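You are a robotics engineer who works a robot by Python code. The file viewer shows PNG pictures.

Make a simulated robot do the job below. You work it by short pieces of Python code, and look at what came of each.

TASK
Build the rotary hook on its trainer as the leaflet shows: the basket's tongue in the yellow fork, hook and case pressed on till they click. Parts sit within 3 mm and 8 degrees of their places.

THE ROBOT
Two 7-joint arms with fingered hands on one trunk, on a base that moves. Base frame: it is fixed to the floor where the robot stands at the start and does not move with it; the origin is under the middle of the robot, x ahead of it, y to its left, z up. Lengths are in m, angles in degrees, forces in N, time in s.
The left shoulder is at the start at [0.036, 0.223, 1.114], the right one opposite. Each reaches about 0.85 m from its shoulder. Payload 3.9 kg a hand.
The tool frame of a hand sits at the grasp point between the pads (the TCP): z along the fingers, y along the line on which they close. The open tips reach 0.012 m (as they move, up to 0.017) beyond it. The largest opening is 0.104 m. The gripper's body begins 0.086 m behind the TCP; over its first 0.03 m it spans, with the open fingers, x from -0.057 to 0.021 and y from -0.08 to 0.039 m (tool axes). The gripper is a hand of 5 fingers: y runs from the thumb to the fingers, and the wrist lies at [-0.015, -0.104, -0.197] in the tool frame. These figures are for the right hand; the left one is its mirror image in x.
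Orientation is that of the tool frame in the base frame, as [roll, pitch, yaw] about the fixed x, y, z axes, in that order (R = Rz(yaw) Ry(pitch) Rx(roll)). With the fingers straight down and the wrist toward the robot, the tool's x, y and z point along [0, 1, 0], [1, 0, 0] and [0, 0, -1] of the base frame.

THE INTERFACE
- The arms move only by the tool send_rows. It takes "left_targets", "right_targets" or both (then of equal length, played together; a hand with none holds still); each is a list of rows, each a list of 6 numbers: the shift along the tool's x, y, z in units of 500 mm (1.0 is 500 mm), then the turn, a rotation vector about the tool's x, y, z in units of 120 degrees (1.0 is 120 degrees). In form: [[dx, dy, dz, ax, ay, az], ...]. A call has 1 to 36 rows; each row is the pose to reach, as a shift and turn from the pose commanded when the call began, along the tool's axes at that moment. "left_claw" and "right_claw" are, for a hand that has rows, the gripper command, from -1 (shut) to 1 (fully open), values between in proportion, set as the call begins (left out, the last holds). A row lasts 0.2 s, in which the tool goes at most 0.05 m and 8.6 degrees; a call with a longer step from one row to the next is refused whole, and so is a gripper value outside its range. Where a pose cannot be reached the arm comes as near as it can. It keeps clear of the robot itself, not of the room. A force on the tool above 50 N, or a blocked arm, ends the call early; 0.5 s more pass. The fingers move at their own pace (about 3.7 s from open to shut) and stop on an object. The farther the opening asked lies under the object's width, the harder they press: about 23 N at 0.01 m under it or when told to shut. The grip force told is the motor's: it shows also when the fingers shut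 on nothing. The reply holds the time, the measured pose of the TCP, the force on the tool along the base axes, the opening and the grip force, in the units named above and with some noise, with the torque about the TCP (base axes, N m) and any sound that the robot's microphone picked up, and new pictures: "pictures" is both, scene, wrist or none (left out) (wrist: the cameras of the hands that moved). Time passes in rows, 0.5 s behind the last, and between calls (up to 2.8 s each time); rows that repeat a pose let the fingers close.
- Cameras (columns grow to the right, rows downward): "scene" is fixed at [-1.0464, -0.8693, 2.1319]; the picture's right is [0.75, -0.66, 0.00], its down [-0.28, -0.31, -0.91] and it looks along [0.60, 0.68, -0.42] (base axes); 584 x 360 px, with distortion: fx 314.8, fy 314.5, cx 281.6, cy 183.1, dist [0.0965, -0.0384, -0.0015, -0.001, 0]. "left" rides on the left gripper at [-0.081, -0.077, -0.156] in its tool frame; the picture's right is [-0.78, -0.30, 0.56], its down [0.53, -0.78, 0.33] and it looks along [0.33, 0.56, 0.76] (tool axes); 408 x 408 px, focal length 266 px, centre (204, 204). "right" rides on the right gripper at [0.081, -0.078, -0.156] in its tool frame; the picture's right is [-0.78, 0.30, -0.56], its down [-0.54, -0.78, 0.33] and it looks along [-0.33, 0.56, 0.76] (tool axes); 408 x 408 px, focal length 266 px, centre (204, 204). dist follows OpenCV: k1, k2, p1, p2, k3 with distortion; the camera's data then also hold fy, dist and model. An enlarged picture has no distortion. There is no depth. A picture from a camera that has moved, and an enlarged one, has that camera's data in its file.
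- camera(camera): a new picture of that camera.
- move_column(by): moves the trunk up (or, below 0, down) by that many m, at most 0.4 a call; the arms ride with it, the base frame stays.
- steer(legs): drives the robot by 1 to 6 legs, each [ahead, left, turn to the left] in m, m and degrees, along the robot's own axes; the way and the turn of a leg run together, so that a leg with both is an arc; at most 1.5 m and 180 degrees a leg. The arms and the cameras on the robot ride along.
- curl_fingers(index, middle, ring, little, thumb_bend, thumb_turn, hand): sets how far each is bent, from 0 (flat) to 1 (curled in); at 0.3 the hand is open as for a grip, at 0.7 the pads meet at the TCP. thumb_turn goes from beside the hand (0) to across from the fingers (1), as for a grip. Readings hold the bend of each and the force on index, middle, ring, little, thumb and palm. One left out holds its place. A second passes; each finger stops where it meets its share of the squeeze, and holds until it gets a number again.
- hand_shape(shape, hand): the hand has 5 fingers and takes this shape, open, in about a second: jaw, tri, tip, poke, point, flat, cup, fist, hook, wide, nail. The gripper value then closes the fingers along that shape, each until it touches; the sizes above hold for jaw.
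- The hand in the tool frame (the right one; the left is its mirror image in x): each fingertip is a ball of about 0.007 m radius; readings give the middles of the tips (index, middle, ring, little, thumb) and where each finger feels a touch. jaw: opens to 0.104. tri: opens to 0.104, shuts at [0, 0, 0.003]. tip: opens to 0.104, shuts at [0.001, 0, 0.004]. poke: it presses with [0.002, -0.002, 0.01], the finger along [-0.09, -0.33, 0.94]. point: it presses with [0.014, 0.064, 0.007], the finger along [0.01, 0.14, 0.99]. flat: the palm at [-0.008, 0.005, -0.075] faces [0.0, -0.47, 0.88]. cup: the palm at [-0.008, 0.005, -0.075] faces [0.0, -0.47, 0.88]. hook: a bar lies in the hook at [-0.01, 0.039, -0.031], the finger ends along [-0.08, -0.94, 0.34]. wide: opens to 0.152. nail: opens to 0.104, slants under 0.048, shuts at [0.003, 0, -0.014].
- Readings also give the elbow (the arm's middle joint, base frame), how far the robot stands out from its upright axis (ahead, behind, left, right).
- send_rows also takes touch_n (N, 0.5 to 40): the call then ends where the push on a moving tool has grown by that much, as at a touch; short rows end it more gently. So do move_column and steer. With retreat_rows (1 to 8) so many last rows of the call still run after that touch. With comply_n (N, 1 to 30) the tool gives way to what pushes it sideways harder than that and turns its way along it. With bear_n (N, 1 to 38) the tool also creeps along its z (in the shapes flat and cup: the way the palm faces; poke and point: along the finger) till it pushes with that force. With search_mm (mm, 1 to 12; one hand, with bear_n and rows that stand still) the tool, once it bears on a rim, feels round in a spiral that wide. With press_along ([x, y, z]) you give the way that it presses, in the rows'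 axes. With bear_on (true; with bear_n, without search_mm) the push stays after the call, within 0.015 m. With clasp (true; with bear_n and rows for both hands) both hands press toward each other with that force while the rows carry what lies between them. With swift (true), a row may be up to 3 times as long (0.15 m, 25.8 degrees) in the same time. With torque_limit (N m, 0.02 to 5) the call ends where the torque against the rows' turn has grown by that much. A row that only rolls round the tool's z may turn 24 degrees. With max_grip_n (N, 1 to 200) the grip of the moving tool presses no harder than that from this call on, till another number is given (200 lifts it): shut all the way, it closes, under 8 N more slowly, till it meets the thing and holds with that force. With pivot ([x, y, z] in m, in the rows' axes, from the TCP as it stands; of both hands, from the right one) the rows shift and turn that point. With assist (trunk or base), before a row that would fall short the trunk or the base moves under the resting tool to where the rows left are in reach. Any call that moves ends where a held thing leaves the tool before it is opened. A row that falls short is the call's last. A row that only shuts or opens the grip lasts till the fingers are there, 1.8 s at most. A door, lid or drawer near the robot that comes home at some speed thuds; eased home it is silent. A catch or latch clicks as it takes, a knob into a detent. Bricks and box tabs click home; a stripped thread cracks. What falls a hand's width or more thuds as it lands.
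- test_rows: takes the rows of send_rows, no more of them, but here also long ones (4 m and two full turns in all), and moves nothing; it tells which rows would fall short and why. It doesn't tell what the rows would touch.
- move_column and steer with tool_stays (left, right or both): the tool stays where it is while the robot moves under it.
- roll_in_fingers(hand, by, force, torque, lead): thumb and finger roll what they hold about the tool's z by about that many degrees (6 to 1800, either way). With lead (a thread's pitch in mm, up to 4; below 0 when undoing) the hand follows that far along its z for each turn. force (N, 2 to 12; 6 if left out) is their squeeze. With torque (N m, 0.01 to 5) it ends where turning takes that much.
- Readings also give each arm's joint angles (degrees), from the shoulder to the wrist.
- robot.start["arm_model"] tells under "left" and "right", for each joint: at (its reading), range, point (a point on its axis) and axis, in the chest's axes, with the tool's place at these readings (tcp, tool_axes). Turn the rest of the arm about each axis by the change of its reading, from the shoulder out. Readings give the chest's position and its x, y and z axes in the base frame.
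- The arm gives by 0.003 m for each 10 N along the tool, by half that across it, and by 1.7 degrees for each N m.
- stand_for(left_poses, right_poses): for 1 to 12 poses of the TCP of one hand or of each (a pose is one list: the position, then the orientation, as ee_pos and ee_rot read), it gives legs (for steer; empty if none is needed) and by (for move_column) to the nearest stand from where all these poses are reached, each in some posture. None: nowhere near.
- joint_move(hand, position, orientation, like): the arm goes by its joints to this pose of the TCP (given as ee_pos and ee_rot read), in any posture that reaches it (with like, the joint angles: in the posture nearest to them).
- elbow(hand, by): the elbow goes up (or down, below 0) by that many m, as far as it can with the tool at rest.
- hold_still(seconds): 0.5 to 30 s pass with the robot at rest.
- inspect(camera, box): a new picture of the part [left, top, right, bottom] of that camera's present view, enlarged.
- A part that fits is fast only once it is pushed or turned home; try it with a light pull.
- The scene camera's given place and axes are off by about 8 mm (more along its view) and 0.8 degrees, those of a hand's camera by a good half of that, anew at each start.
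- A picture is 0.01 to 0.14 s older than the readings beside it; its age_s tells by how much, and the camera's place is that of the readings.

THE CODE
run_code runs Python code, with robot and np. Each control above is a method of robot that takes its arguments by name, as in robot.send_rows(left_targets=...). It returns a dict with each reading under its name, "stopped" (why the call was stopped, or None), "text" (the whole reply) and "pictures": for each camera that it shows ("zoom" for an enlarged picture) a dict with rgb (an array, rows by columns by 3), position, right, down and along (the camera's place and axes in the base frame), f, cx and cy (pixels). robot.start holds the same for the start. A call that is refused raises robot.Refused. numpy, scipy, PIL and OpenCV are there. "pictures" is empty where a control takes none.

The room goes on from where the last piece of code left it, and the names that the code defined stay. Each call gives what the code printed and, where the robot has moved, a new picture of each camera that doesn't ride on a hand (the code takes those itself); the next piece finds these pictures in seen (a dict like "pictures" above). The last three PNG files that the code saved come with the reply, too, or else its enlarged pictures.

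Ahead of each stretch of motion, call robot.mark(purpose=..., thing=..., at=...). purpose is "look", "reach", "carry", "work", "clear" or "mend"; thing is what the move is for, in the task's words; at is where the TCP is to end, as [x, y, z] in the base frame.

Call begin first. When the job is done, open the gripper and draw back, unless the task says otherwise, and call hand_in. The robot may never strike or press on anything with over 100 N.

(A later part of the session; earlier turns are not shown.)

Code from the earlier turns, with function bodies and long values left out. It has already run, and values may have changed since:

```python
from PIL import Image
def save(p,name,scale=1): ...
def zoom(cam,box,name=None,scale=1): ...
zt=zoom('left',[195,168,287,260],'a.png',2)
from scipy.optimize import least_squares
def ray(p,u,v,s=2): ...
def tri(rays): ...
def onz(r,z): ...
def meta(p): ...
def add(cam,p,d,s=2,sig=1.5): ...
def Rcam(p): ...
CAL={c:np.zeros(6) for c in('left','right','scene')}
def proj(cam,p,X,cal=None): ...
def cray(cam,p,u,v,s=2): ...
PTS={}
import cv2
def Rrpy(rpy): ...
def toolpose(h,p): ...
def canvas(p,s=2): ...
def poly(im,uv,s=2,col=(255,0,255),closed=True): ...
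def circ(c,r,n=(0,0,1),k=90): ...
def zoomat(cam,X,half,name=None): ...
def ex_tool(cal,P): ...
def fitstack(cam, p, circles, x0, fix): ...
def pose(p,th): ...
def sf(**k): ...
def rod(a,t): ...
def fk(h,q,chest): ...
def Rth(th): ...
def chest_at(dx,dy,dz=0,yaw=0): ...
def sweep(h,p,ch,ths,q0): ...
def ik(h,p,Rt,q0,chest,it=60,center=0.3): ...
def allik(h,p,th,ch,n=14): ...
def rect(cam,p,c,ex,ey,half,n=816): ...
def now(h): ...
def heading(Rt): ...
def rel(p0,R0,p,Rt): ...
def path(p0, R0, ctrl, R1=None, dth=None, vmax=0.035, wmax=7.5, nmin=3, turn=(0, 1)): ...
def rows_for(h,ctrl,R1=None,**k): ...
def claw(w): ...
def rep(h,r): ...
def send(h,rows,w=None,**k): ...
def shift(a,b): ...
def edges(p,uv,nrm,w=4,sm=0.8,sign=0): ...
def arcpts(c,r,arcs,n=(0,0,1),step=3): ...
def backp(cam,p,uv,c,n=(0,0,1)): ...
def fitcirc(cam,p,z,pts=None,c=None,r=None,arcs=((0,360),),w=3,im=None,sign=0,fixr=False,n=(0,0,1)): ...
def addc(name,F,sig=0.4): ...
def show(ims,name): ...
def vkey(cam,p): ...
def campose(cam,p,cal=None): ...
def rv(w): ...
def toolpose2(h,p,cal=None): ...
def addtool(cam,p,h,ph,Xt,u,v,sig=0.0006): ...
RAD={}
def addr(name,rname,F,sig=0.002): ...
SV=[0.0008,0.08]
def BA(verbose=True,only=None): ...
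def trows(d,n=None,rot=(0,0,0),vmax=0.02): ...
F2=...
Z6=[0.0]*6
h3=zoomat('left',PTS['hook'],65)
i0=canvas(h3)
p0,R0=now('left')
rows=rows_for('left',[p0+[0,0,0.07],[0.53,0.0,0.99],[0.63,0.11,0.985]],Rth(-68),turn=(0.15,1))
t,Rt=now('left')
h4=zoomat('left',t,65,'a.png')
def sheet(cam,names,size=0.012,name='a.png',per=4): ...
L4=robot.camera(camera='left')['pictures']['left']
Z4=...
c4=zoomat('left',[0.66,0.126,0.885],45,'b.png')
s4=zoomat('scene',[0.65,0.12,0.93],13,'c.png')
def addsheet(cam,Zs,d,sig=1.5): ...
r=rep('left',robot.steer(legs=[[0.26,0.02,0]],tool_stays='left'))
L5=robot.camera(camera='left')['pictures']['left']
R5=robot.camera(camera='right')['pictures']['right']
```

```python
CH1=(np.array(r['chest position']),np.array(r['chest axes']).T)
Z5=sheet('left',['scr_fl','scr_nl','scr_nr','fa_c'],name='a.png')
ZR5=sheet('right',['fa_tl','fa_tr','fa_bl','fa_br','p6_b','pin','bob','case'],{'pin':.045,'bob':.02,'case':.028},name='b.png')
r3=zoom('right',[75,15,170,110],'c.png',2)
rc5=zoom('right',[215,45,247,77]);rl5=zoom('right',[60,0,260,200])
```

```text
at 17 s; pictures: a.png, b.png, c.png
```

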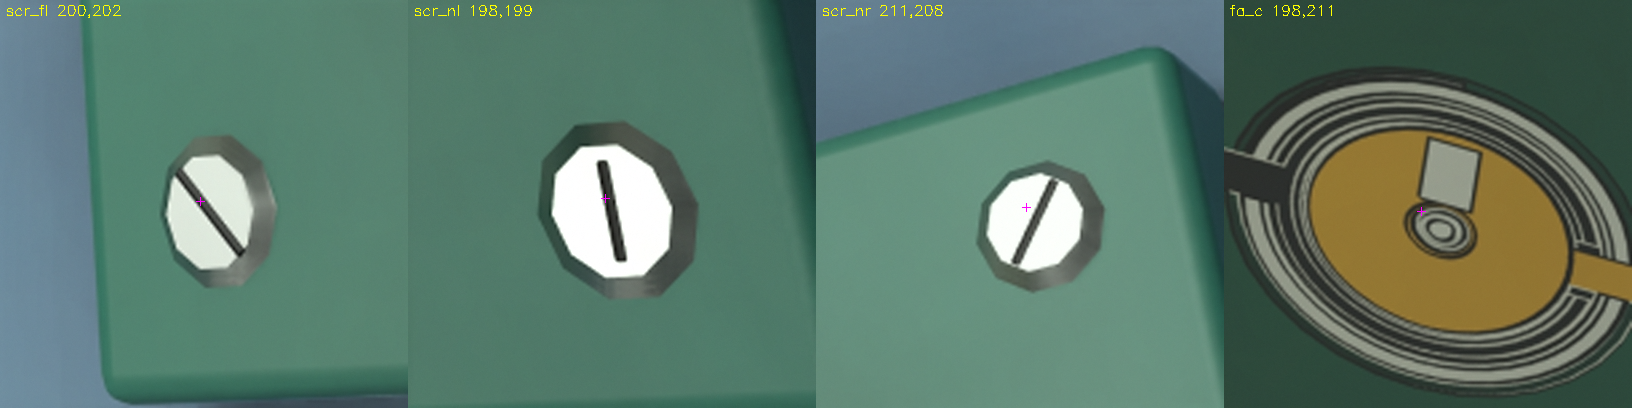

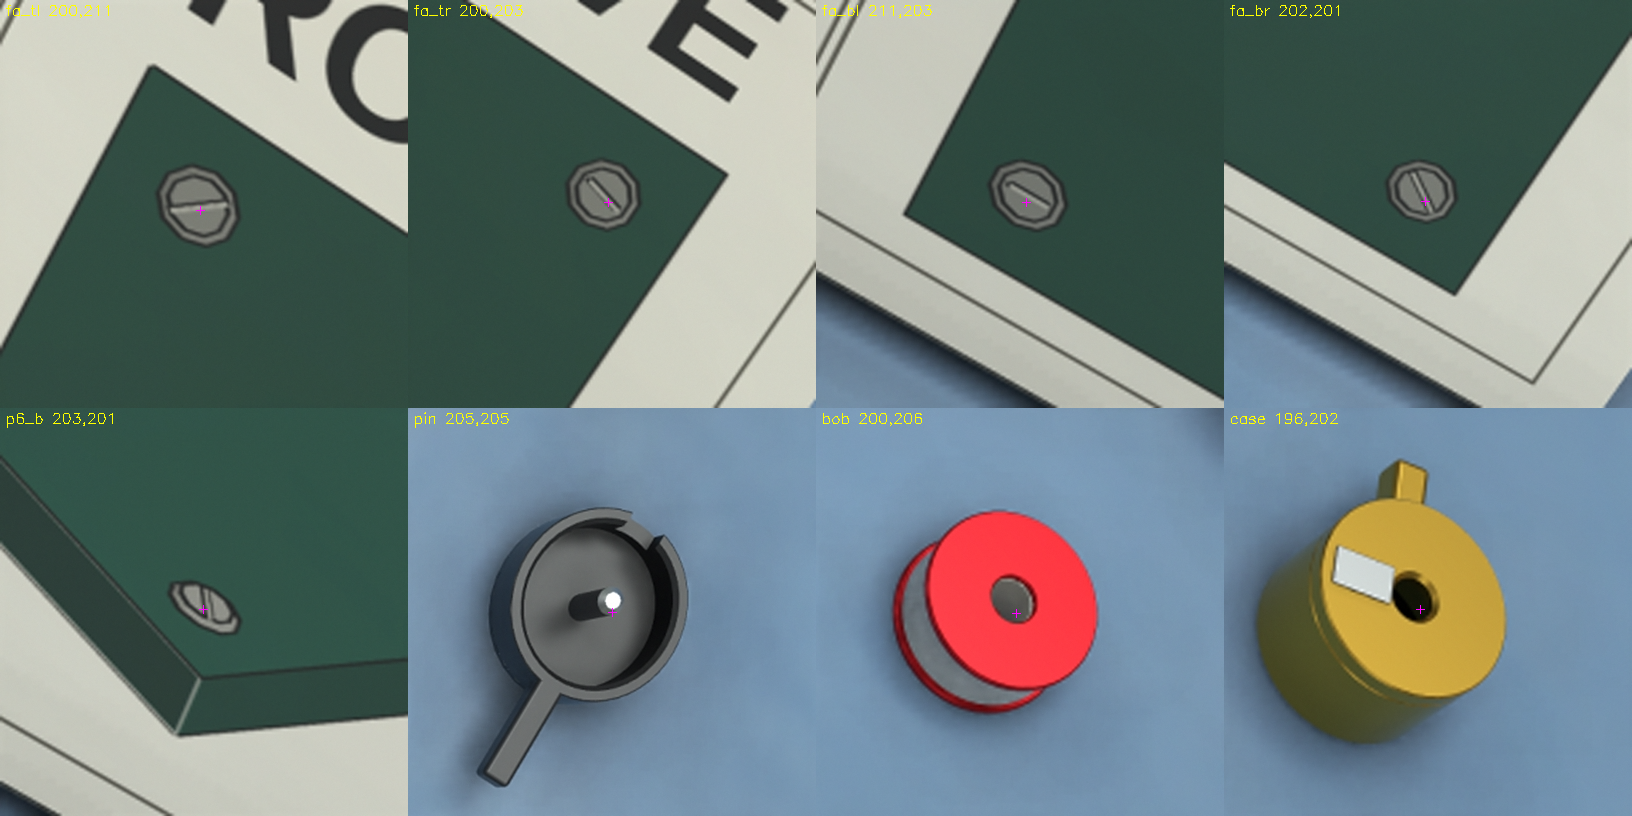

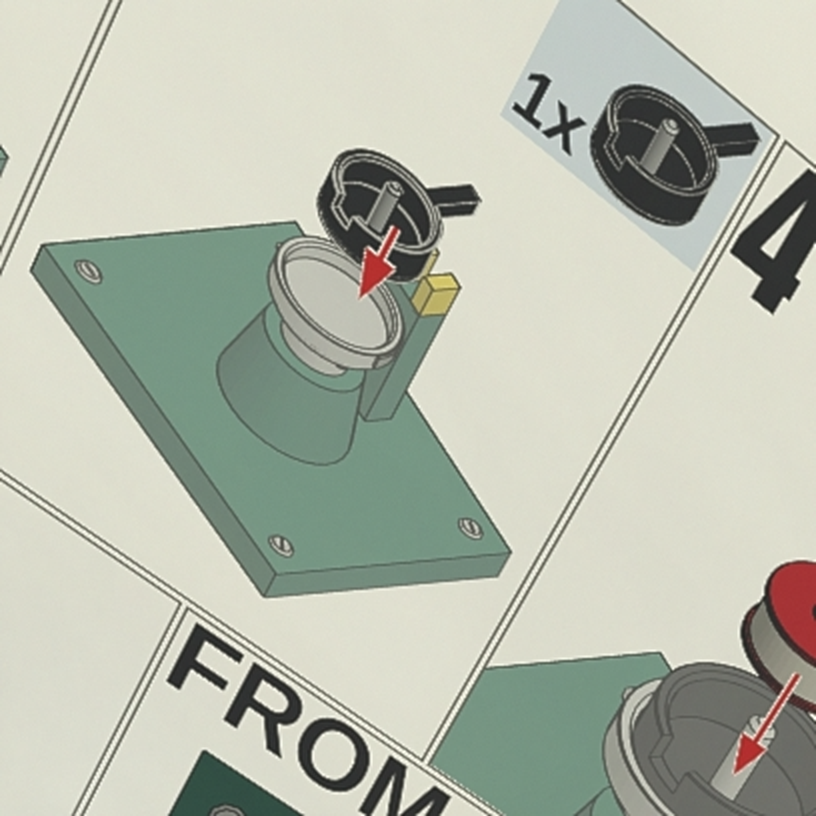

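```python
addsheet('left',Z5,{'scr_fl':(209.5,213),'scr_nl':(612,211),'scr_nr':(1035,222),'fa_c':(1440,230)})
addsheet('right',ZR5,{'fa_tl':(198.5,206),'fa_tr':(603,194.5),'fa_bl':(1028,195.5),'fa_br':(1421.5,191.5),'p6_b':(204.5,607),'pin':(613.5,600.5),'bob':(1013.5,600),'case':(1415,597.5)})
add('right',ZR5['fa_br'],{'leaf_br':(1533-1224,383)},s=1)
i0=canvas(h4);i1=canvas(s4)
F4=fitcirc('left',h4,0.9862,pts=[(432,214),(535,258),(576,380),(528,545),(283,574),(240,440),(303,277)],im=i0,arcs=((135,300),(-35,60)),w=1.5)
Fs4=fitcirc('scene',s4,0.9862,pts=[(503,212),(530,181),(580,171),(650,188),(688,228),(665,257),(605,266),(535,248)],im=i1,w=1.5)
addc('hook4',F4);addc('hook4',Fs4,0.7);addr('hook4','hook_o',F4)
i2=canvas(c4);i3=canvas(zt)
C4=fitcirc('left',c4,0.900,pts=[(400,233),(460,280),(494,390),(470,495),(400,562),(345,572)],r=.018,arcs=((110,270),),im=i2,w=2)
C0=fitcirc('left',zt,0.900,pts=[(222,368),(245,300),(315,267),(360,285),(378,330),(355,398),(285,436),(240,418)],im=i3,w=1.5)
addc('cone',C4,0.7);addc('cone',C0)
BA(only=['hook','hook4','shaft','cone','pin','bob','case','scr_fl','scr_fr','scr_nl','scr_nr'])
t,Rt=toolpose2('left',L4);print('hook in tool',Rt.T@(PTS['hook4']-t))
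SC=['scr_fl','scr_fr','scr_nl','scr_nr'];print(np.mean([PTS[n] for n in SC],0))
show([i0,i1],'a.png');show([i2,i3],'b.png')
```

```text
circle [0.6289 0.1115 0.9862] r 0.02226 med 0.087
circle [0.6294 0.1107 0.9862] r 0.02199 med 0.328
circle [0.6602 0.1267 0.9   ] r 0.01791 med 0.006
circle [0.6604 0.1264 0.9   ] r 0.01800 med 0.004
left [-1.2  4.2  4.4] [0.1  0.1  0.01] sd [0.4 0.6 1. ]
right [-3.7  0.2 -3.3] [ 0.68 -0.13  0.46] sd [0.8 0.8 1.3]
scene [6.1 1.1 1.6] [-0.13  0.53 -0.49] sd [4.6 4.2 4.7]
('left', array([ 0.4152, -0.0045,  1.2917])) [ 0.2 -0.2 -0.1] [-0.03  0.01 -0.11] sd [0.6 0.6 0.6]
('right', array([ 0.3255, -0.2185,  1.3452])) [0.8 0.2 0.1] [ 0.02 -0.06  0.04] sd [0.8 0.7 0.7]
('left', array([ 0.444 , -0.106 ,  1.0881])) [-0.9  0.3  1. ] [ 0.01  0.02 -0.01] sd [0.5 0.5 0.6]
('left', array([ 0.444 , -0.1025,  1.0367])) [-0.2  0.  -1.3] [-0.  0.  0.] sd [0.5 0.5 0.6]
('left', array([0.5238, 0.1545, 1.14  ])) [ 0.9 -0.1 -1. ] [0.08 0.05 0.13] sd [0.5 0.6 0.5]
('left', array([0.5242, 0.1546, 1.1387])) [-0.2  0.1  0.6] [-0.09 -0.07  0.  ] sd [0.5 0.6 0.6]
('right', array([ 0.5864, -0.1977,  1.3448])) [-0.5 -0.3  0.5] [-0.01  0.   -0.04] sd [0.7 0.7 0.7]
bob [ 0.8625 -0.3279  0.87  ] [1.3 1.  1.3]
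case [ 0.9279 -0.3535  0.8784] [1.5 1.1 1.3]
cone [0.6607 0.1268 0.8993] [0.9 0.6 1.1]
hook [ 0.5213 -0.0225  0.8816] [0.7 0.5 1. ]
hook4 [0.6289 0.1117 0.986 ] [0.8 0.5 0.8]
pin [ 0.6827 -0.3394  0.8794] [1.  0.8 1.2]
scr_fl [0.6987 0.1852 0.8719] [0.9 0.7 0.9]
scr_fr [0.7106 0.0782 0.8719] [0.9 0.6 0.9]
scr_nl [0.6113 0.1755 0.8719] [0.8 0.6 0.9]
scr_nr [0.6232 0.0683 0.8719] [0.7 0.5 0.9]
shaft [0.6606 0.1265 0.9113] [1.3 0.8 1.5]
{'hook_c': np.float64(20.08), 'hook_o': np.float64(22.18)}
rms 0.35 cost 28.9 tool res [-0.8  0.4 -0.9  0.2  0.5  0.2  0.5  0.3  0.5  0.2 -0.8  0.6  0.5 -0.6 -0.3 -0.4  0.2 -0.5  0.7 -0.5 -0.2 -0.1  0.4 -0.1 -0.2  0.2  0.2  0. ]
hook in tool [-0.0001 -0.0003 -0.0023]
[0.6609 0.1268 0.8719]
at 17 s; pictures: a.png, b.png
```

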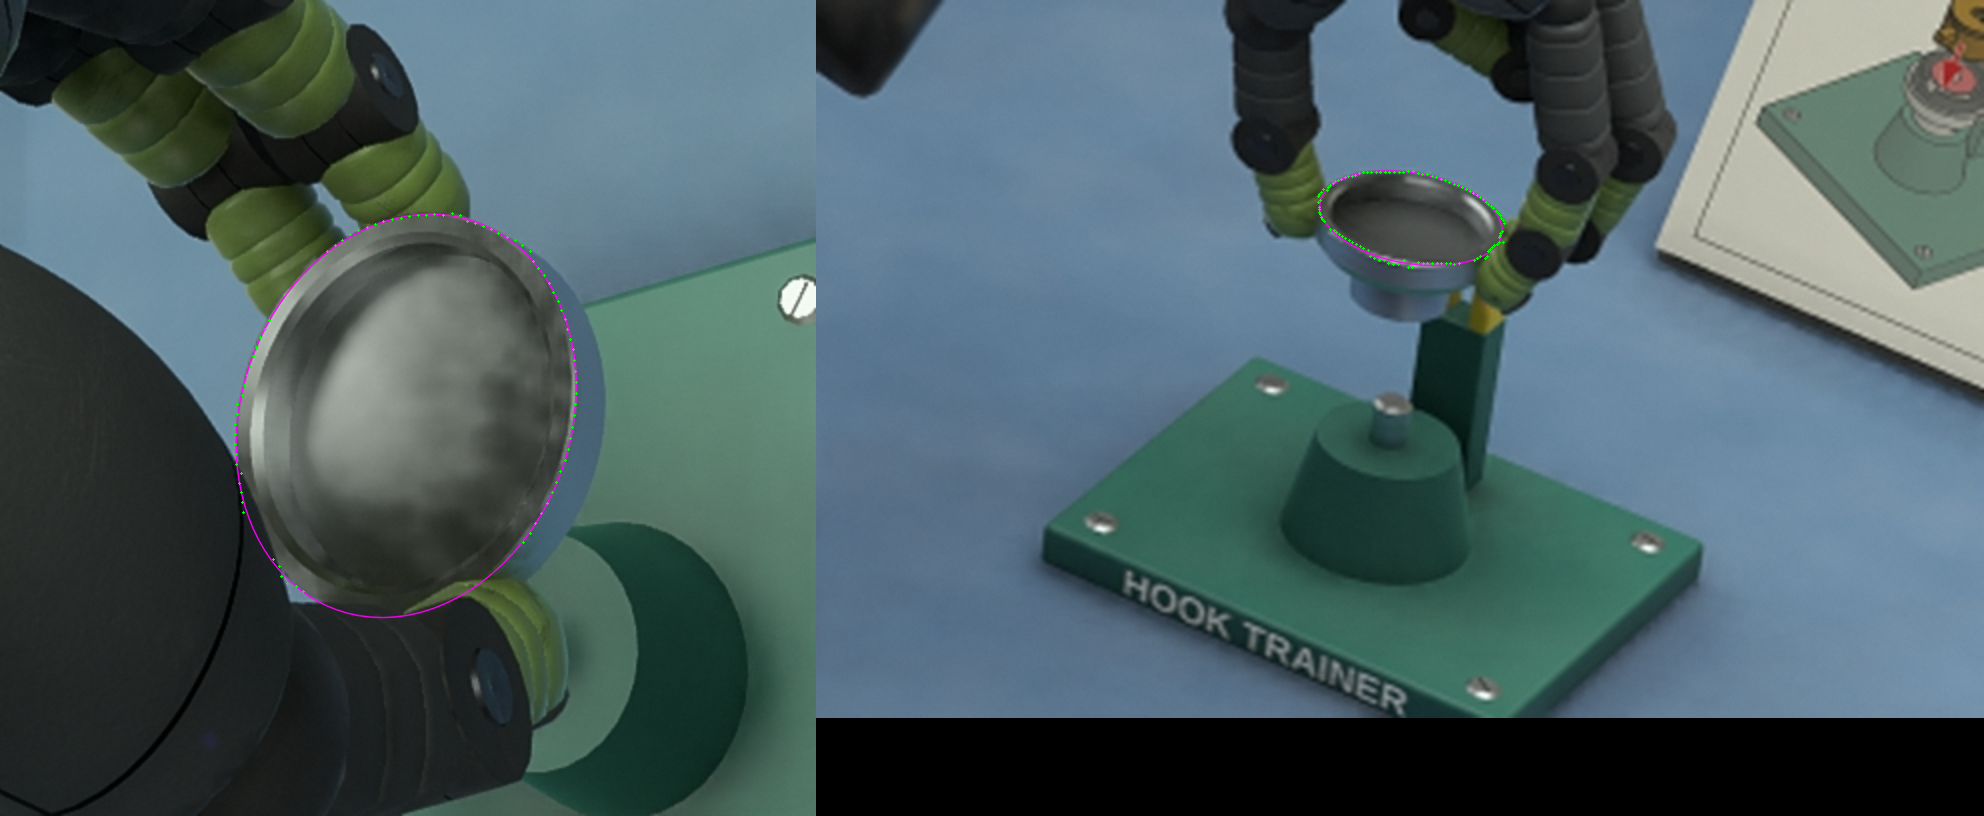

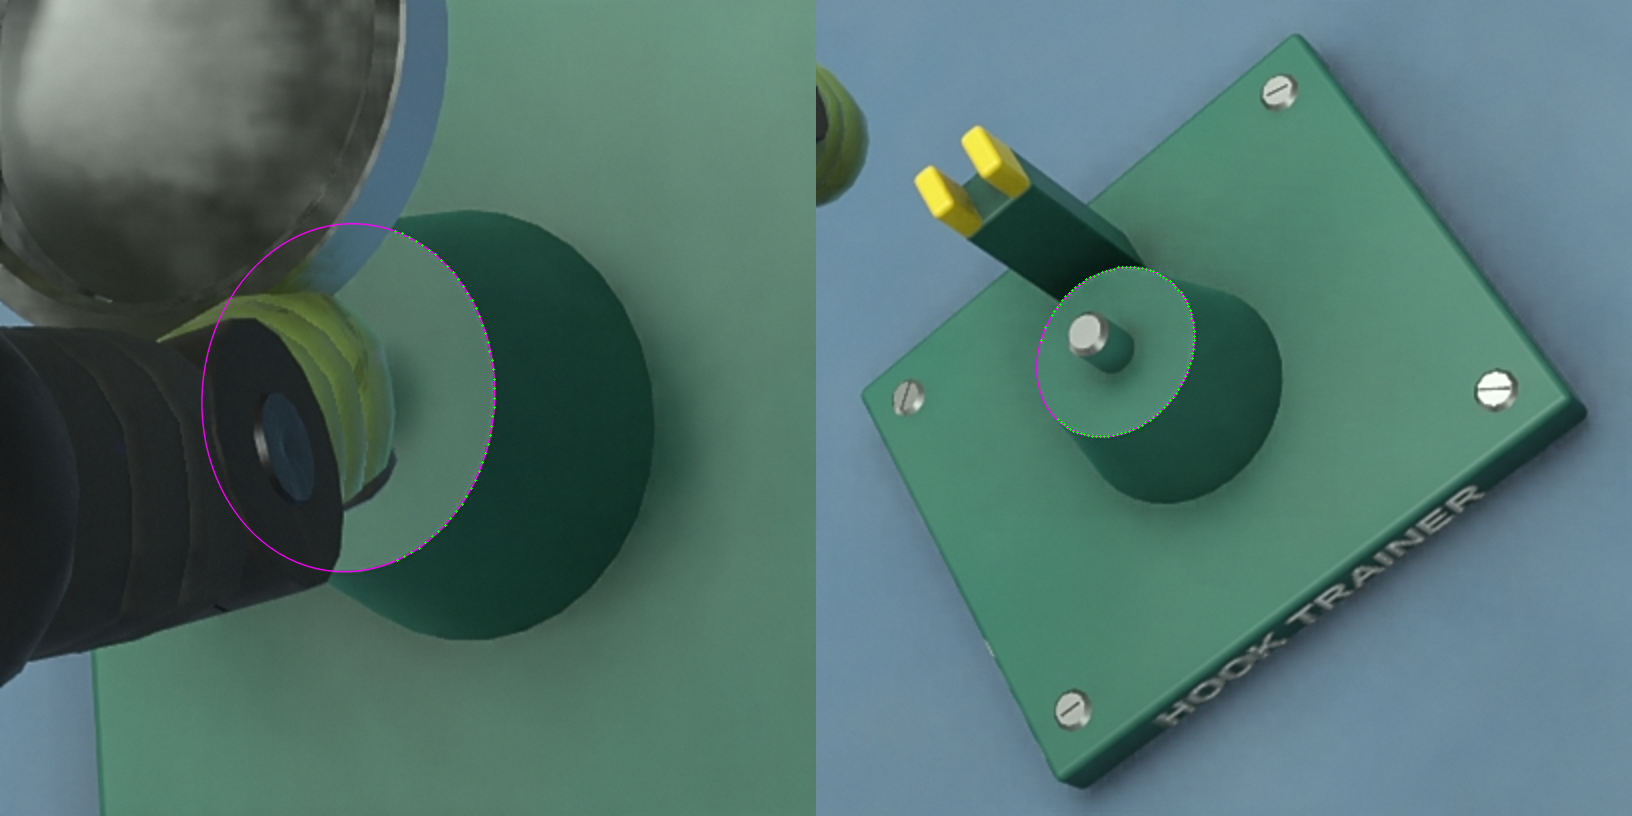

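```python
AX=np.array([0.6608,0.1268]);HT=np.array([0,-0.0005,-0.002])
Rg=Rth(-95);g=np.r_[AX,0.940]-Rg@HT
robot.mark(purpose='carry',thing='hook',at=[0.661,0.127,0.921])
r=send('left',rows_for('left',[g+[0,0,0.045],g+[0,0,0.02],g],Rg,vmax=0.02,turn=(0,0.8)))
def stateshot(h):
    p=robot.camera(camera=h)['pictures'][h];return p
L6=stateshot('left');save(L6,'l.png',2)
Z6s=sheet('left',['scr_fl','scr_nl','scr_nr','pin'],{'pin':.04},name='a.png')
t,Rt=now('left');h6=zoomat('left',t+[0,0,-0.02],65,'b.png')
```

```text
stopped: None | t 18.3 | pose [0.6597 0.1251 0.9383] th -94.9 z-axis [-0.0005  0.0049 -1.    ]
   left_ee_pos [0.66, 0.1251, 0.9391]
   left_ee_rot [-179.7, 0.0, -4.8]
   left_force [0.3, -0.2, -0.7]
   left_torque [0.0, 0.0, 0.01]
   left_opening 0.036
   left_grip_force 15.3
   left_shape tri
   left_bend [0.56, 0.57, 1.0, 1.0, 0.55, 1.0]
   left_finger forces [7.1, 7.6, 0.1, 0.1, 14.0, 0.1]
   left_fingertips [[-0.0078, 0.0243, 0.0045], [0.0088, 0.0243, 0.004], [0.0243, -0.0041, -0.0661], [0.0374, -0.0058, -0.0703], [0.0006, -0.0281, 0.0033]]
   left_touch [[-0.0063, 0.0201, 0.0041], [0.0081, 0.0189, 0.0037], None, None, [0.0011, -0.023, 0.0032]]
   left_joint angles [80.7, 48.0, -67.3, 111.4, 105.4, -73.7, -34.3]
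   left_elbow [0.5208, 0.4743, 1.0635]
   left joints allow a turn about the tool's z of [150.0, -180.0]
   robot x, y, heading [0.2619, 0.0231, 0.1]
   chest position [0.2552, 0.0211, 1.1191]
at 18 s; pictures: scene, l.png, a.png, b.png
```

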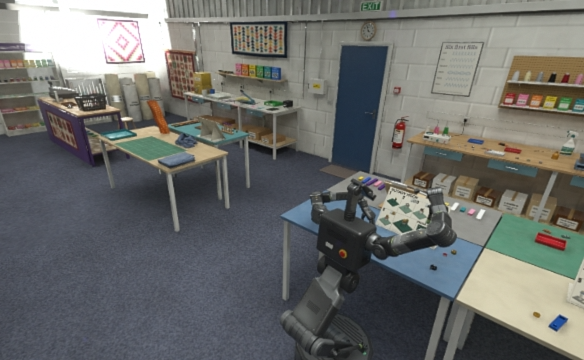

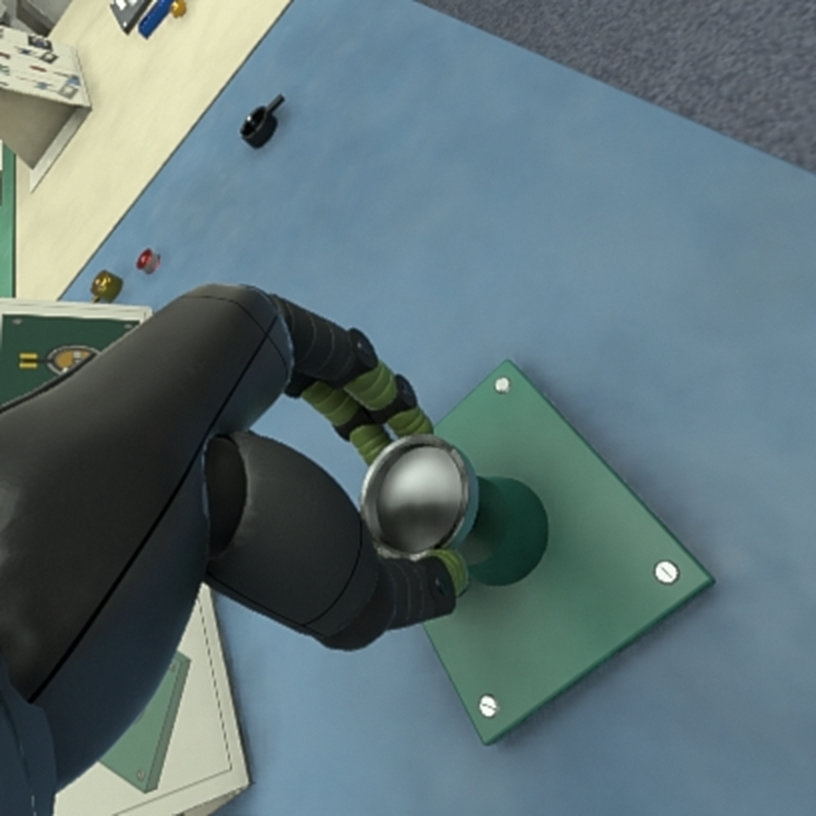

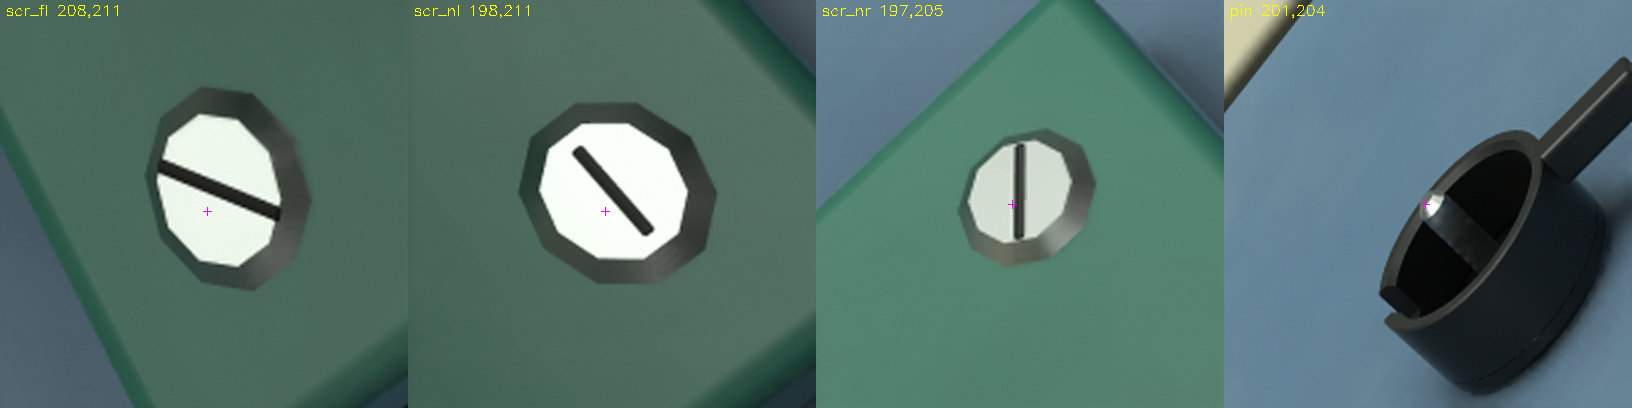

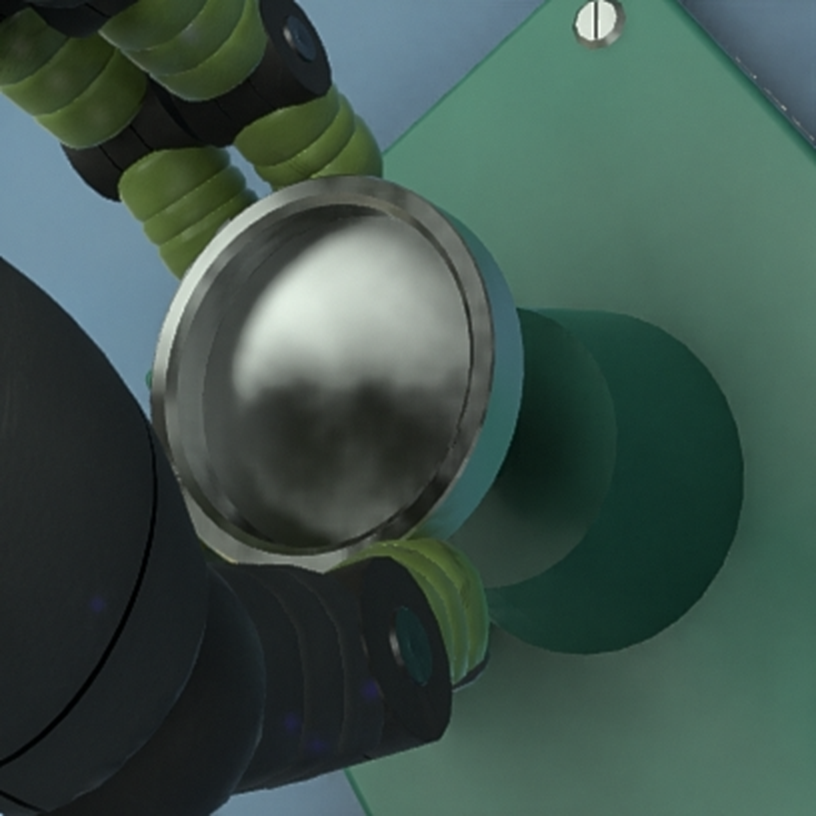

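```python
addsheet('left',Z6s,{'scr_fl':(219.5,190.5),'scr_nl':(613.5,191),'scr_nr':(1019.5,191.5),'pin':(1429,201)})
i0=canvas(h6)
F6=fitcirc('left',h6,0.9403,pts=[(350,175),(452,222),(495,345),(440,510),(205,545),(153,400),(218,238)],im=i0,arcs=((110,275),(-60,35)),w=1.5)
C6=fitcirc('left',h6,PTS['cone'][2],c=AX,r=.018,arcs=((90,215),),im=i0,w=3)
BA(only=['hook','hook4','shaft','cone']+SC)
AX=np.mean([PTS[n] for n in SC]+[PTS['cone']]*4,0)[:2]
def incirc(F,rad):
    o,d=cray(F['cam'],F['p'],*F['uv'],s=1);return onz((o,d),o[2]-rad/F['ratio'])
X=incirc(F6,RAD['hook_o']);t,Rt=toolpose2('left',L6)
print('hook',X,'in tool',Rt.T@(X-t),'AX',AX,'cone here',onz(cray('left',h6,*C6['uv'],s=1),PTS['cone'][2]))
print('bottom by HT',t+Rt@(HT+[0,0,.023]))
show([i0],'a.png')
```

```text
circle [0.6594 0.1255 0.9403] r 0.02234 med 0.110
circle [0.6598 0.1265 0.8993] r 0.01787 med 0.034
left [-1.2  4.2  4.1] [ 0.08  0.1  -0.  ] sd [0.4 0.5 0.9]
right [-3.7  0.2 -3.4] [ 0.68 -0.14  0.44] sd [0.8 0.8 1.2]
scene [6.8 1.1 1.7] [-0.13  0.51 -0.49] sd [4.5 4.  4.6]
('left', array([ 0.4152, -0.0045,  1.2917])) [ 0.1 -0.2 -0.2] [-0.03  0.01 -0.1 ] sd [0.5 0.6 0.6]
('right', array([ 0.3255, -0.2185,  1.3452])) [0.8 0.2 0.1] [ 0.02 -0.06  0.04] sd [0.7 0.7 0.7]
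('left', array([ 0.444 , -0.106 ,  1.0881])) [-1.   0.3  1. ] [ 0.01  0.02 -0.  ] sd [0.4 0.5 0.5]
('left', array([ 0.444 , -0.1025,  1.0367])) [-0.3  0.1 -1.3] [0.   0.01 0.01] sd [0.5 0.5 0.6]
('left', array([0.5238, 0.1545, 1.14  ])) [ 0.7 -0.3 -1.1] [0.07 0.06 0.13] sd [0.5 0.5 0.5]
('left', array([0.5242, 0.1546, 1.1387])) [-0.4 -0.1  0.5] [-0.11 -0.05  0.01] sd [0.5 0.5 0.5]
('right', array([ 0.5864, -0.1977,  1.3448])) [-0.6 -0.2  0.5] [-0.    0.01 -0.04] sd [0.7 0.7 0.7]
('left', array([0.5857, 0.2084, 1.0948])) [0.4 0.3 0.2] [ 0.   -0.03 -0.01] sd [0.5 0.5 0.5]
cone [0.6603 0.1268 0.8995] [0.8 0.5 1. ]
hook [ 0.521  -0.0226  0.8818] [0.6 0.5 0.9]
hook4 [0.6285 0.1116 0.9861] [0.7 0.5 0.7]
scr_fl [0.6982 0.1852 0.8721] [0.8 0.6 0.8]
scr_fr [0.7101 0.0782 0.8721] [0.8 0.6 0.8]
scr_nl [0.6108 0.1754 0.8721] [0.7 0.6 0.8]
scr_nr [0.6228 0.0683 0.8721] [0.6 0.5 0.8]
shaft [0.6602 0.1265 0.9115] [1.2 0.8 1.4]
{'hook_c': np.float64(20.07), 'hook_o': np.float64(22.17)}
rms 0.34 cost 29.5 tool res [-0.8  0.4 -0.9  0.2  0.5  0.2  0.5  0.3  0.5  0.2 -0.8  0.6  0.5 -0.7 -0.4 -0.6  0.2 -0.5  0.7 -0.4 -0.3 -0.2  0.4 -0.2 -0.2  0.2  0.2  0.1]
hook [0.6593 0.1266 0.9418] in tool [-0.001  -0.0011 -0.0032] AX [0.6604 0.1268] cone here [0.6603 0.1269 0.8995]
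bottom by HT [0.6603 0.126  0.9176]
at 18 s; pictures: a.png
```

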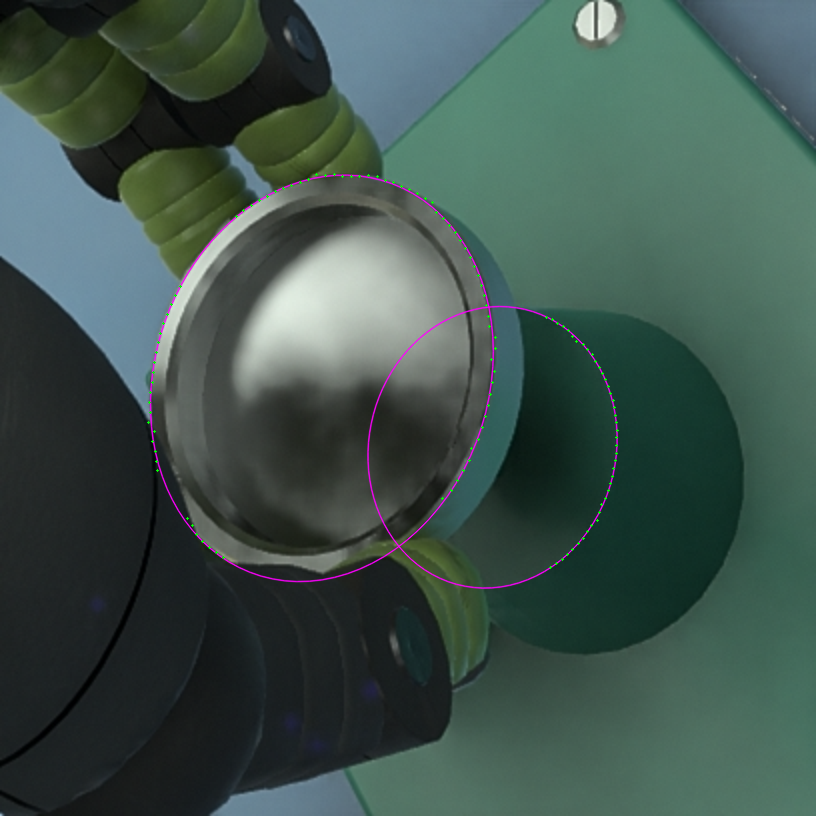

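```python
def down_rows(h,dxy,dz,step=0.0012,nlat=2,dth=0):
    t,Rt=now(h);n=int(np.ceil(dz/step));out=[]
    for i in range(1,n+1):
        f=min(1,i/nlat);d=np.r_[np.array(dxy)*f,-dz*i/n];out.append(rel(t,Rt,t+d,Rrpy([0,0,dth*f])@Rt))
    return out
robot.mark(purpose='work',thing='hook',at=[0.660,0.127,0.921])
r=send('left',down_rows('left',[0.0004,0.0006],0.019),touch_n=4)
L7=stateshot('left');t,Rt=now('left');h7=zoomat('left',t+[0,0,-0.02],65,'b.png')
```

```text
stopped: None | t 22.0 | pose [0.6605 0.1258 0.9206] th -94.8 z-axis [ 0.0017  0.005  -1.    ]
   left_ee_pos [0.6597, 0.1271, 0.9219]
   left_ee_rot [-179.7, 0.0, -4.7]
   left_force [0.4, -0.2, 2.2]
   left_torque [0.0, 0.03, -0.01]
   left_opening 0.036
   left_grip_force 14.5
   left_shape tri
   left_bend [0.56, 0.57, 1.0, 1.0, 0.55, 1.0]
   left_finger forces [6.7, 8.0, 0.1, 0.0, 14.4, 0.0]
   left_fingertips [[-0.0078, 0.0243, 0.0045], [0.0088, 0.0243, 0.004], [0.0243, -0.0041, -0.0661], [0.0374, -0.0058, -0.0703], [0.0006, -0.0281, 0.0033]]
   left_touch [[-0.0072, 0.0193, 0.004], [0.008, 0.0205, 0.004], None, None, [0.0012, -0.023, 0.0032]]
   left_joint angles [78.6, 48.3, -68.0, 111.4, 103.8, -72.2, -35.5]
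   left_elbow [0.5187, 0.4763, 1.0573]
   left joints allow a turn about the tool's z of [160.0, -180.0]
   robot x, y, heading [0.2619, 0.0231, 0.1]
   chest position [0.255, 0.021, 1.1191]
at 22 s; pictures: scene, b.png
```

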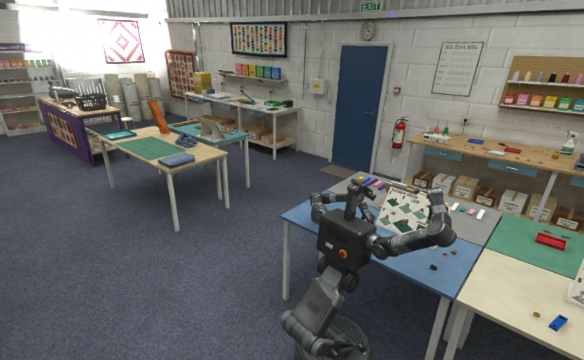

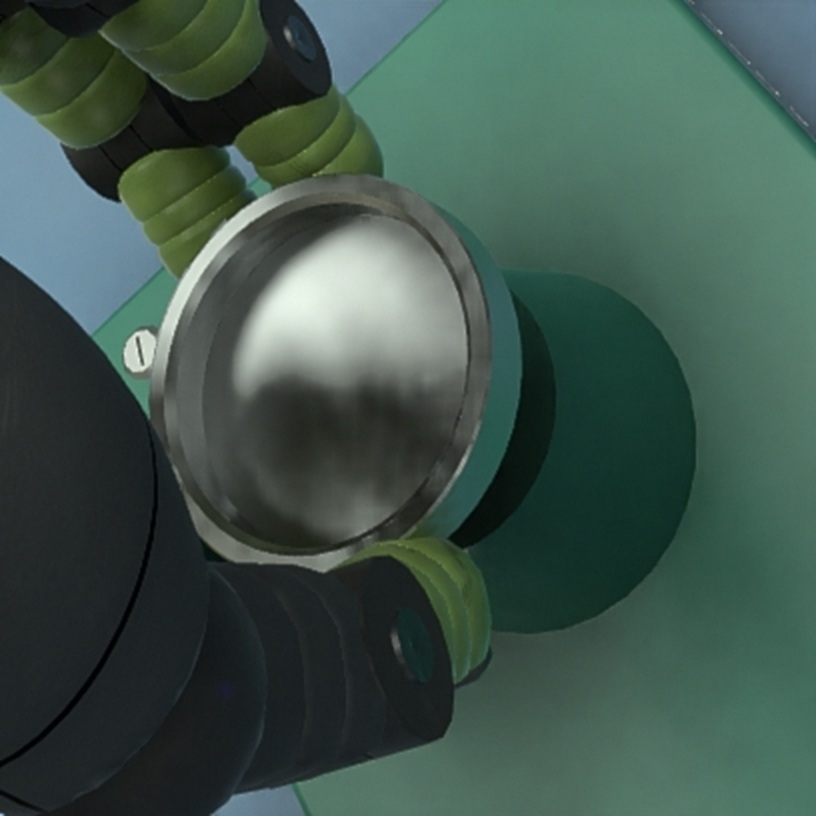

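```python
r=send('left',[Z6]*6,bear_n=14)
print([l for l in r['text'].split('\n') if not l.startswith(('left_','right_'))])
L8=stateshot('left');t,Rt=now('left');h8=zoomat('left',t+[0,0,-0.02],65,'b.png')
```

```text
stopped: None | t 23.7 | pose [0.6597 0.1259 0.9078] th -94.7 z-axis [ 0.0078 -0.0162 -0.9998]
   left_ee_pos [0.6588, 0.1264, 0.9079]
   left_ee_rot [179.2, -0.5, -4.7]
   left_force [-3.0, 3.4, 13.8]
   left_mean force [-1.49, 1.79, 4.63]
   left_torque [-0.37, -0.02, -0.03]
   left_opening 0.0307
   left_grip_force 15.2
   left_shape tri
   left_bend [0.63, 0.65, 1.0, 1.0, 0.57, 1.0]
   left_finger forces [5.5, 19.4, 0.1, 0.0, 15.0, 0.1]
   left_fingertips [[-0.0083, 0.0183, 0.003], [0.0083, 0.017, 0.0011], [0.0243, -0.0041, -0.0661], [0.0374, -0.0058, -0.0703], [0.0002, -0.0231, 0.0022]]
   left_touch [[-0.0073, 0.017, -0.0011], [0.0076, 0.0133, 0.0037], None, None, [0.0, -0.022, -0.008]]
   left_joint angles [76.3, 48.9, -68.0, 111.5, 102.9, -70.2, -37.2]
   left_elbow [0.5169, 0.4769, 1.0461]
   left joints allow a turn about the tool's z of [160.0, -210.0]
   robot x, y, heading [0.2619, 0.0231, 0.1]
   chest position [0.2539, 0.0207, 1.1188]
   heard snap
['clock: 23.7', "left joints allow a turn about the tool's z of: [160.0, -210.0]", 'trunk travel left (down, up): [-0.233, 0.158]', 'robot x, y, heading: [0.2619, 0.0231, 0.1]', 'stands out: [0.479, 0.402, 0.532, 0.551]', 'chest position: [0.2539, 0.0207, 1.1188]', 'chest axes: [[0.996, 0.0, -0.0894], [0.0, 1.0, 0.0001], [0.0894, -0.0001, 0.996]]', 'heard: snap']
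at 24 s; pictures: scene, b.png
```

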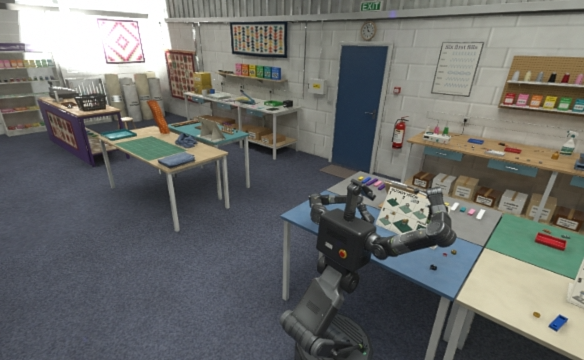

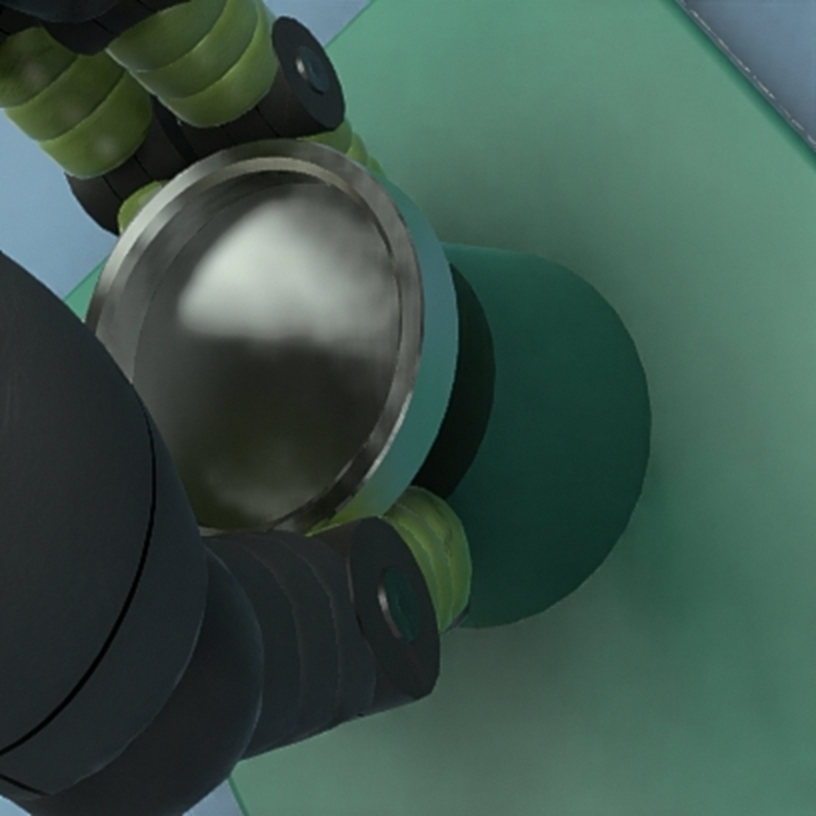

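```python
from scipy import ndimage as ndi
def screw_uv(z,uv0):
    g=z['rgb'].astype(float);mn=g.min(2);sat=g.max(2)-mn
    yy,xx=np.mgrid[:g.shape[0],:g.shape[1]];near=np.hypot(xx-uv0[0],yy-uv0[1])<130
    top=np.percentile(mn[near],93);m=(mn>top*0.88)&near
    m=ndi.binary_opening(m,iterations=4);lab,n=ndi.label(m)
    if n==0: return None
    sz=ndi.sum(m,lab,range(1,n+1));keep=np.argsort(sz)[-2:]+1
    pts=np.argwhere(np.isin(lab,keep))[:,::-1].astype(np.int32);hull=cv2.convexHull(pts);M=cv2.moments(hull)
    return np.array([M['m10']/M['m00']+.5,M['m01']/M['m00']+.5])
def localize(cam,obs,circles=()):
    # obs: list of (pic,name,u,v)
    k=vkey(cam,obs[0][0])
    def res(x):
        cal=dict(CAL);cal[k]=x;r=[]
        for p,n,u,v in obs: r+=list((proj(cam,p,PTS[n],cal)[0]-[u,v])/(p['f']*0.0003))
        return np.r_[r,x[:3]/SV[0],x[3:]/np.radians(SV[1])]
    s=least_squares(res,np.zeros(6),x_scale=.001,loss='soft_l1');CAL[k]=s.x;print('view',(s.x[:3]*1000).round(2),np.degrees(s.x[3:]).round(2),'res',s.fun[:-6].round(1))
def autoloc(cam,names,name='s.png'):
    Zs=sheet(cam,names,name=name);obs=[];im=np.array(Image.open(name))
    for i,n in enumerate(names):
        uv=screw_uv(Zs[n],proj(cam,Zs[n],PTS[n])[0])
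        if uv is None: continue
        obs.append((Zs[n],n,*uv));cv2.circle(im,(int(uv[0])+408*i,int(uv[1])),4,(0,255,0),1)
    Image.fromarray(im).save(name);localize(cam,obs);return Zs,obs
L8=stateshot('left');print(now('left'))
Z8,o8=autoloc('left',['scr_fl','scr_nl','scr_nr'])
h8=zoomat('left',np.r_[AX,0.91],65)
i0=canvas(h7);i1=canvas(h8)
F7=fitcirc('left',h7,0.9226,pts=[(350,175),(450,222),(492,345),(438,510),(205,545),(151,400),(216,238)],im=i0,arcs=((110,275),(-60,35)),w=1.5)
print('before',incirc(F7,RAD['hook_o']))
F8=fitcirc('left',h8,0.9226,c=AX,r=.0222,im=i1,arcs=((110,350),),w=5)
print('after',incirc(F8,RAD['hook_o']))
def z_on_axis(F):
    o,d=cray(F['cam'],F['p'],*F['uv'],s=1);s=((AX-o[:2])@d[:2])/(d[:2]@d[:2]);return o+s*d
print(z_on_axis(F7),z_on_axis(F8))
show([i0,i1],'a.png')
```

```text
(array([0.6597, 0.1259, 0.9078]), array([[ 0.9966, -0.0821,  0.0078],
       [-0.082 , -0.9965, -0.0162],
       [ 0.0091,  0.0155, -0.9998]]))
view [ 0.66  0.85 -0.14] [ 0.06 -0.02 -0.03] res [-0.1  0.2 -0.3 -0.   0.5 -0.1]
circle [0.6603 0.126  0.9226] r 0.02234 med 0.157
before [0.6598 0.1267 0.9237]
circle [0.66   0.1271 0.9226] r 0.02227 med 0.115
after [0.6597 0.1274 0.9232]
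[0.66   0.1264 0.9233] [0.6603 0.1267 0.922 ]
at 24 s; pictures: s.png, a.png
```

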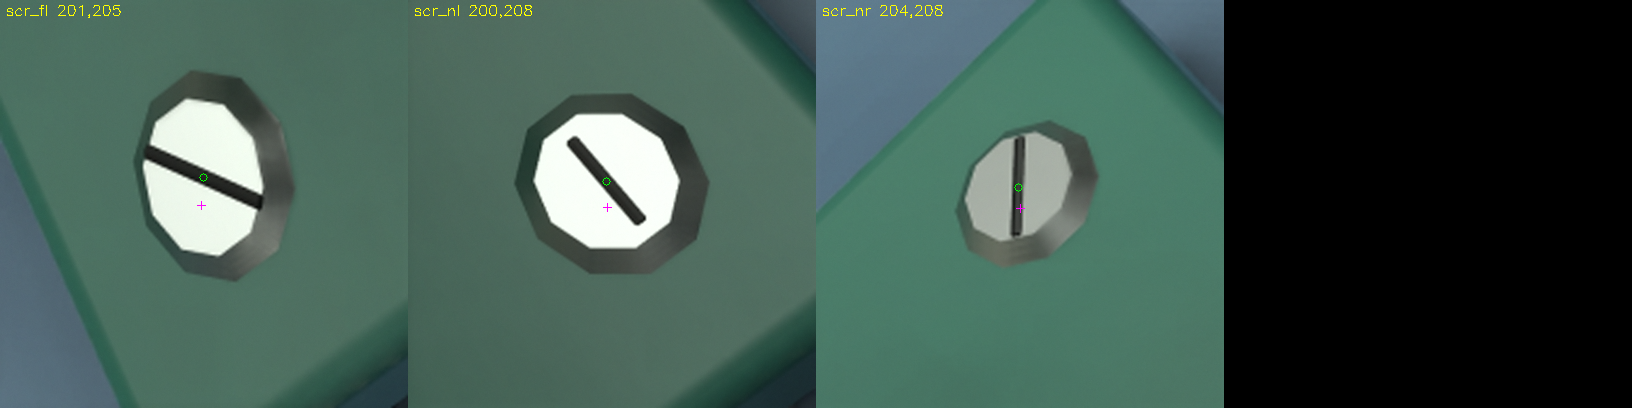

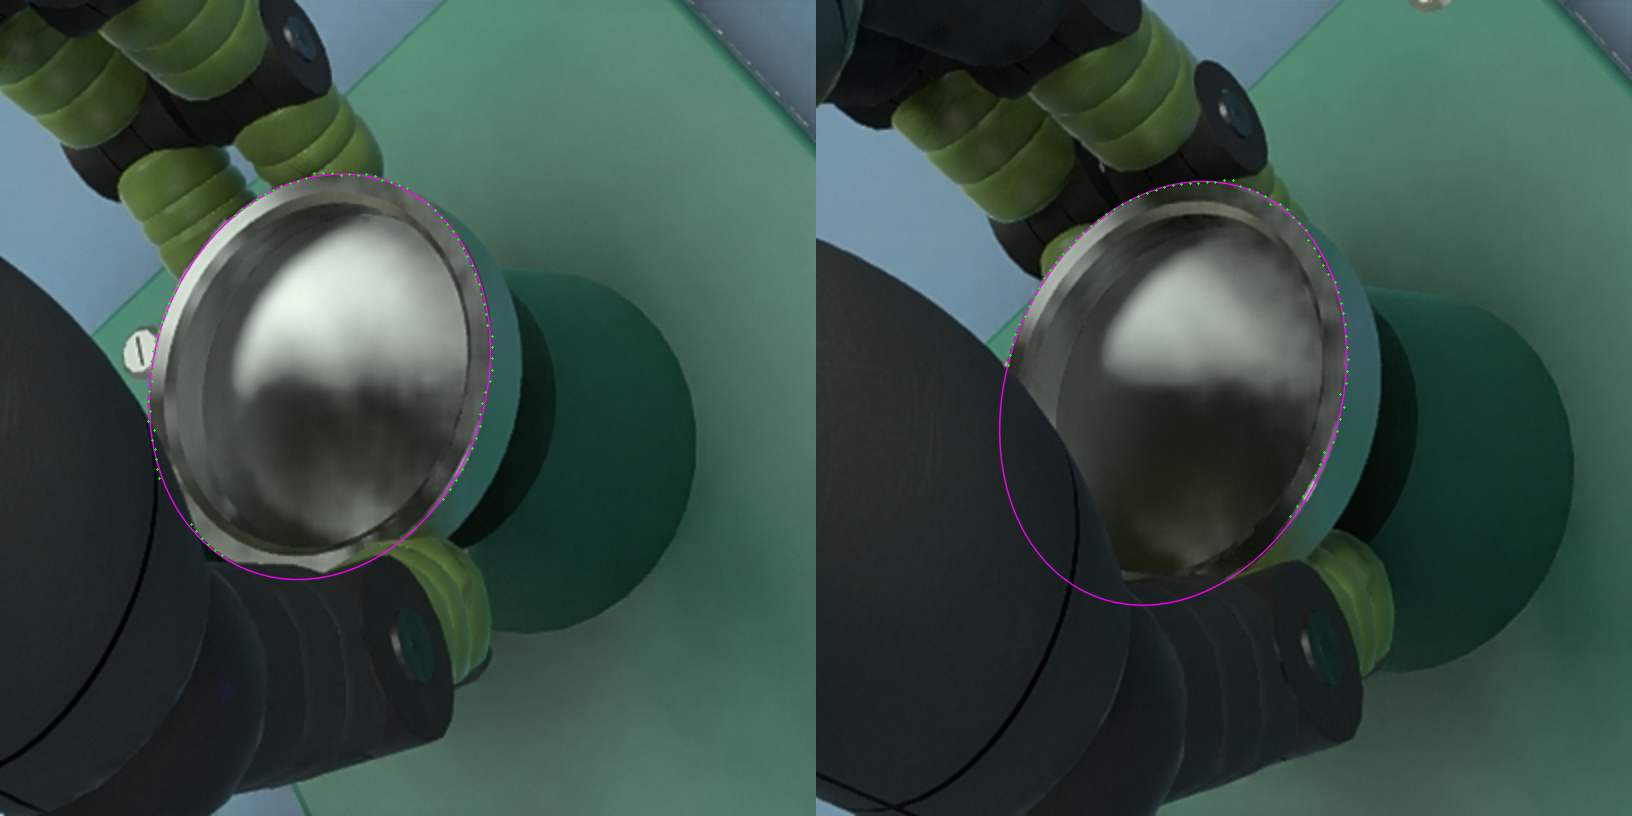

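```python
robot.mark(purpose='work',thing='hook',at=[0.660,0.127,0.910])
rows=[[0,0,-d/0.5,0,0,0] for d in(0.0018,0.0036,0.005,0.0055,0.0055,0.0055)]
r=send('left',rows)
L9=stateshot('left');Z9,o9=autoloc('left',['scr_fl','scr_nl','scr_nr'])
h9=zoomat('left',np.r_[AX,0.91],65);i1=canvas(h9)
F9=fitcirc('left',h9,0.922,c=AX,r=.0222,im=i1,arcs=((110,350),),w=4);print(z_on_axis(F9));show([i1],'a.png')
```

```text
stopped: None | t 24.9 | pose [0.6599 0.1267 0.9078] th -94.8 z-axis [ 0.0043 -0.0138 -0.9999]
   left_ee_pos [0.6598, 0.1278, 0.9091]
   left_ee_rot [179.4, -0.3, -4.7]
   left_force [-2.1, 2.5, 4.8]
   left_mean force [-1.7, 2.47, 4.47]
   left_torque [-0.39, -0.07, -0.05]
   left_opening 0.0301
   left_grip_force 15.1
   left_shape tri
   left_bend [0.62, 0.64, 1.0, 1.0, 0.57, 1.0]
   left_finger forces [6.6, 19.1, 0.0, 0.0, 15.9, 0.1]
   left_fingertips [[-0.0076, 0.0189, 0.0028], [0.0093, 0.0175, 0.0008], [0.0243, -0.0041, -0.0661], [0.0374, -0.0058, -0.0703], [-0.0012, -0.0216, 0.0019]]
   left_touch [[-0.0067, 0.0192, -0.0027], [0.008, 0.0152, 0.0059], None, None, [-0.0003, -0.0215, -0.0079]]
   left_joint angles [76.4, 49.0, -67.9, 111.6, 103.1, -70.5, -37.1]
   left_elbow [0.5169, 0.4769, 1.0461]
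   left joints allow a turn about the tool's z of [160.0, -210.0]
   robot x, y, heading [0.2619, 0.0231, 0.1]
   chest position [0.2551, 0.0211, 1.1175]
view [0.42 0.8  0.62] [ 0.03 -0.02 -0.03] res [-0.1  0.2 -0.1  0.   0.3 -0.2]
circle [0.6603 0.1267 0.922 ] r 0.02233 med 0.118
[0.6603 0.1267 0.9221]
at 25 s; pictures: scene, s.png, a.png
```

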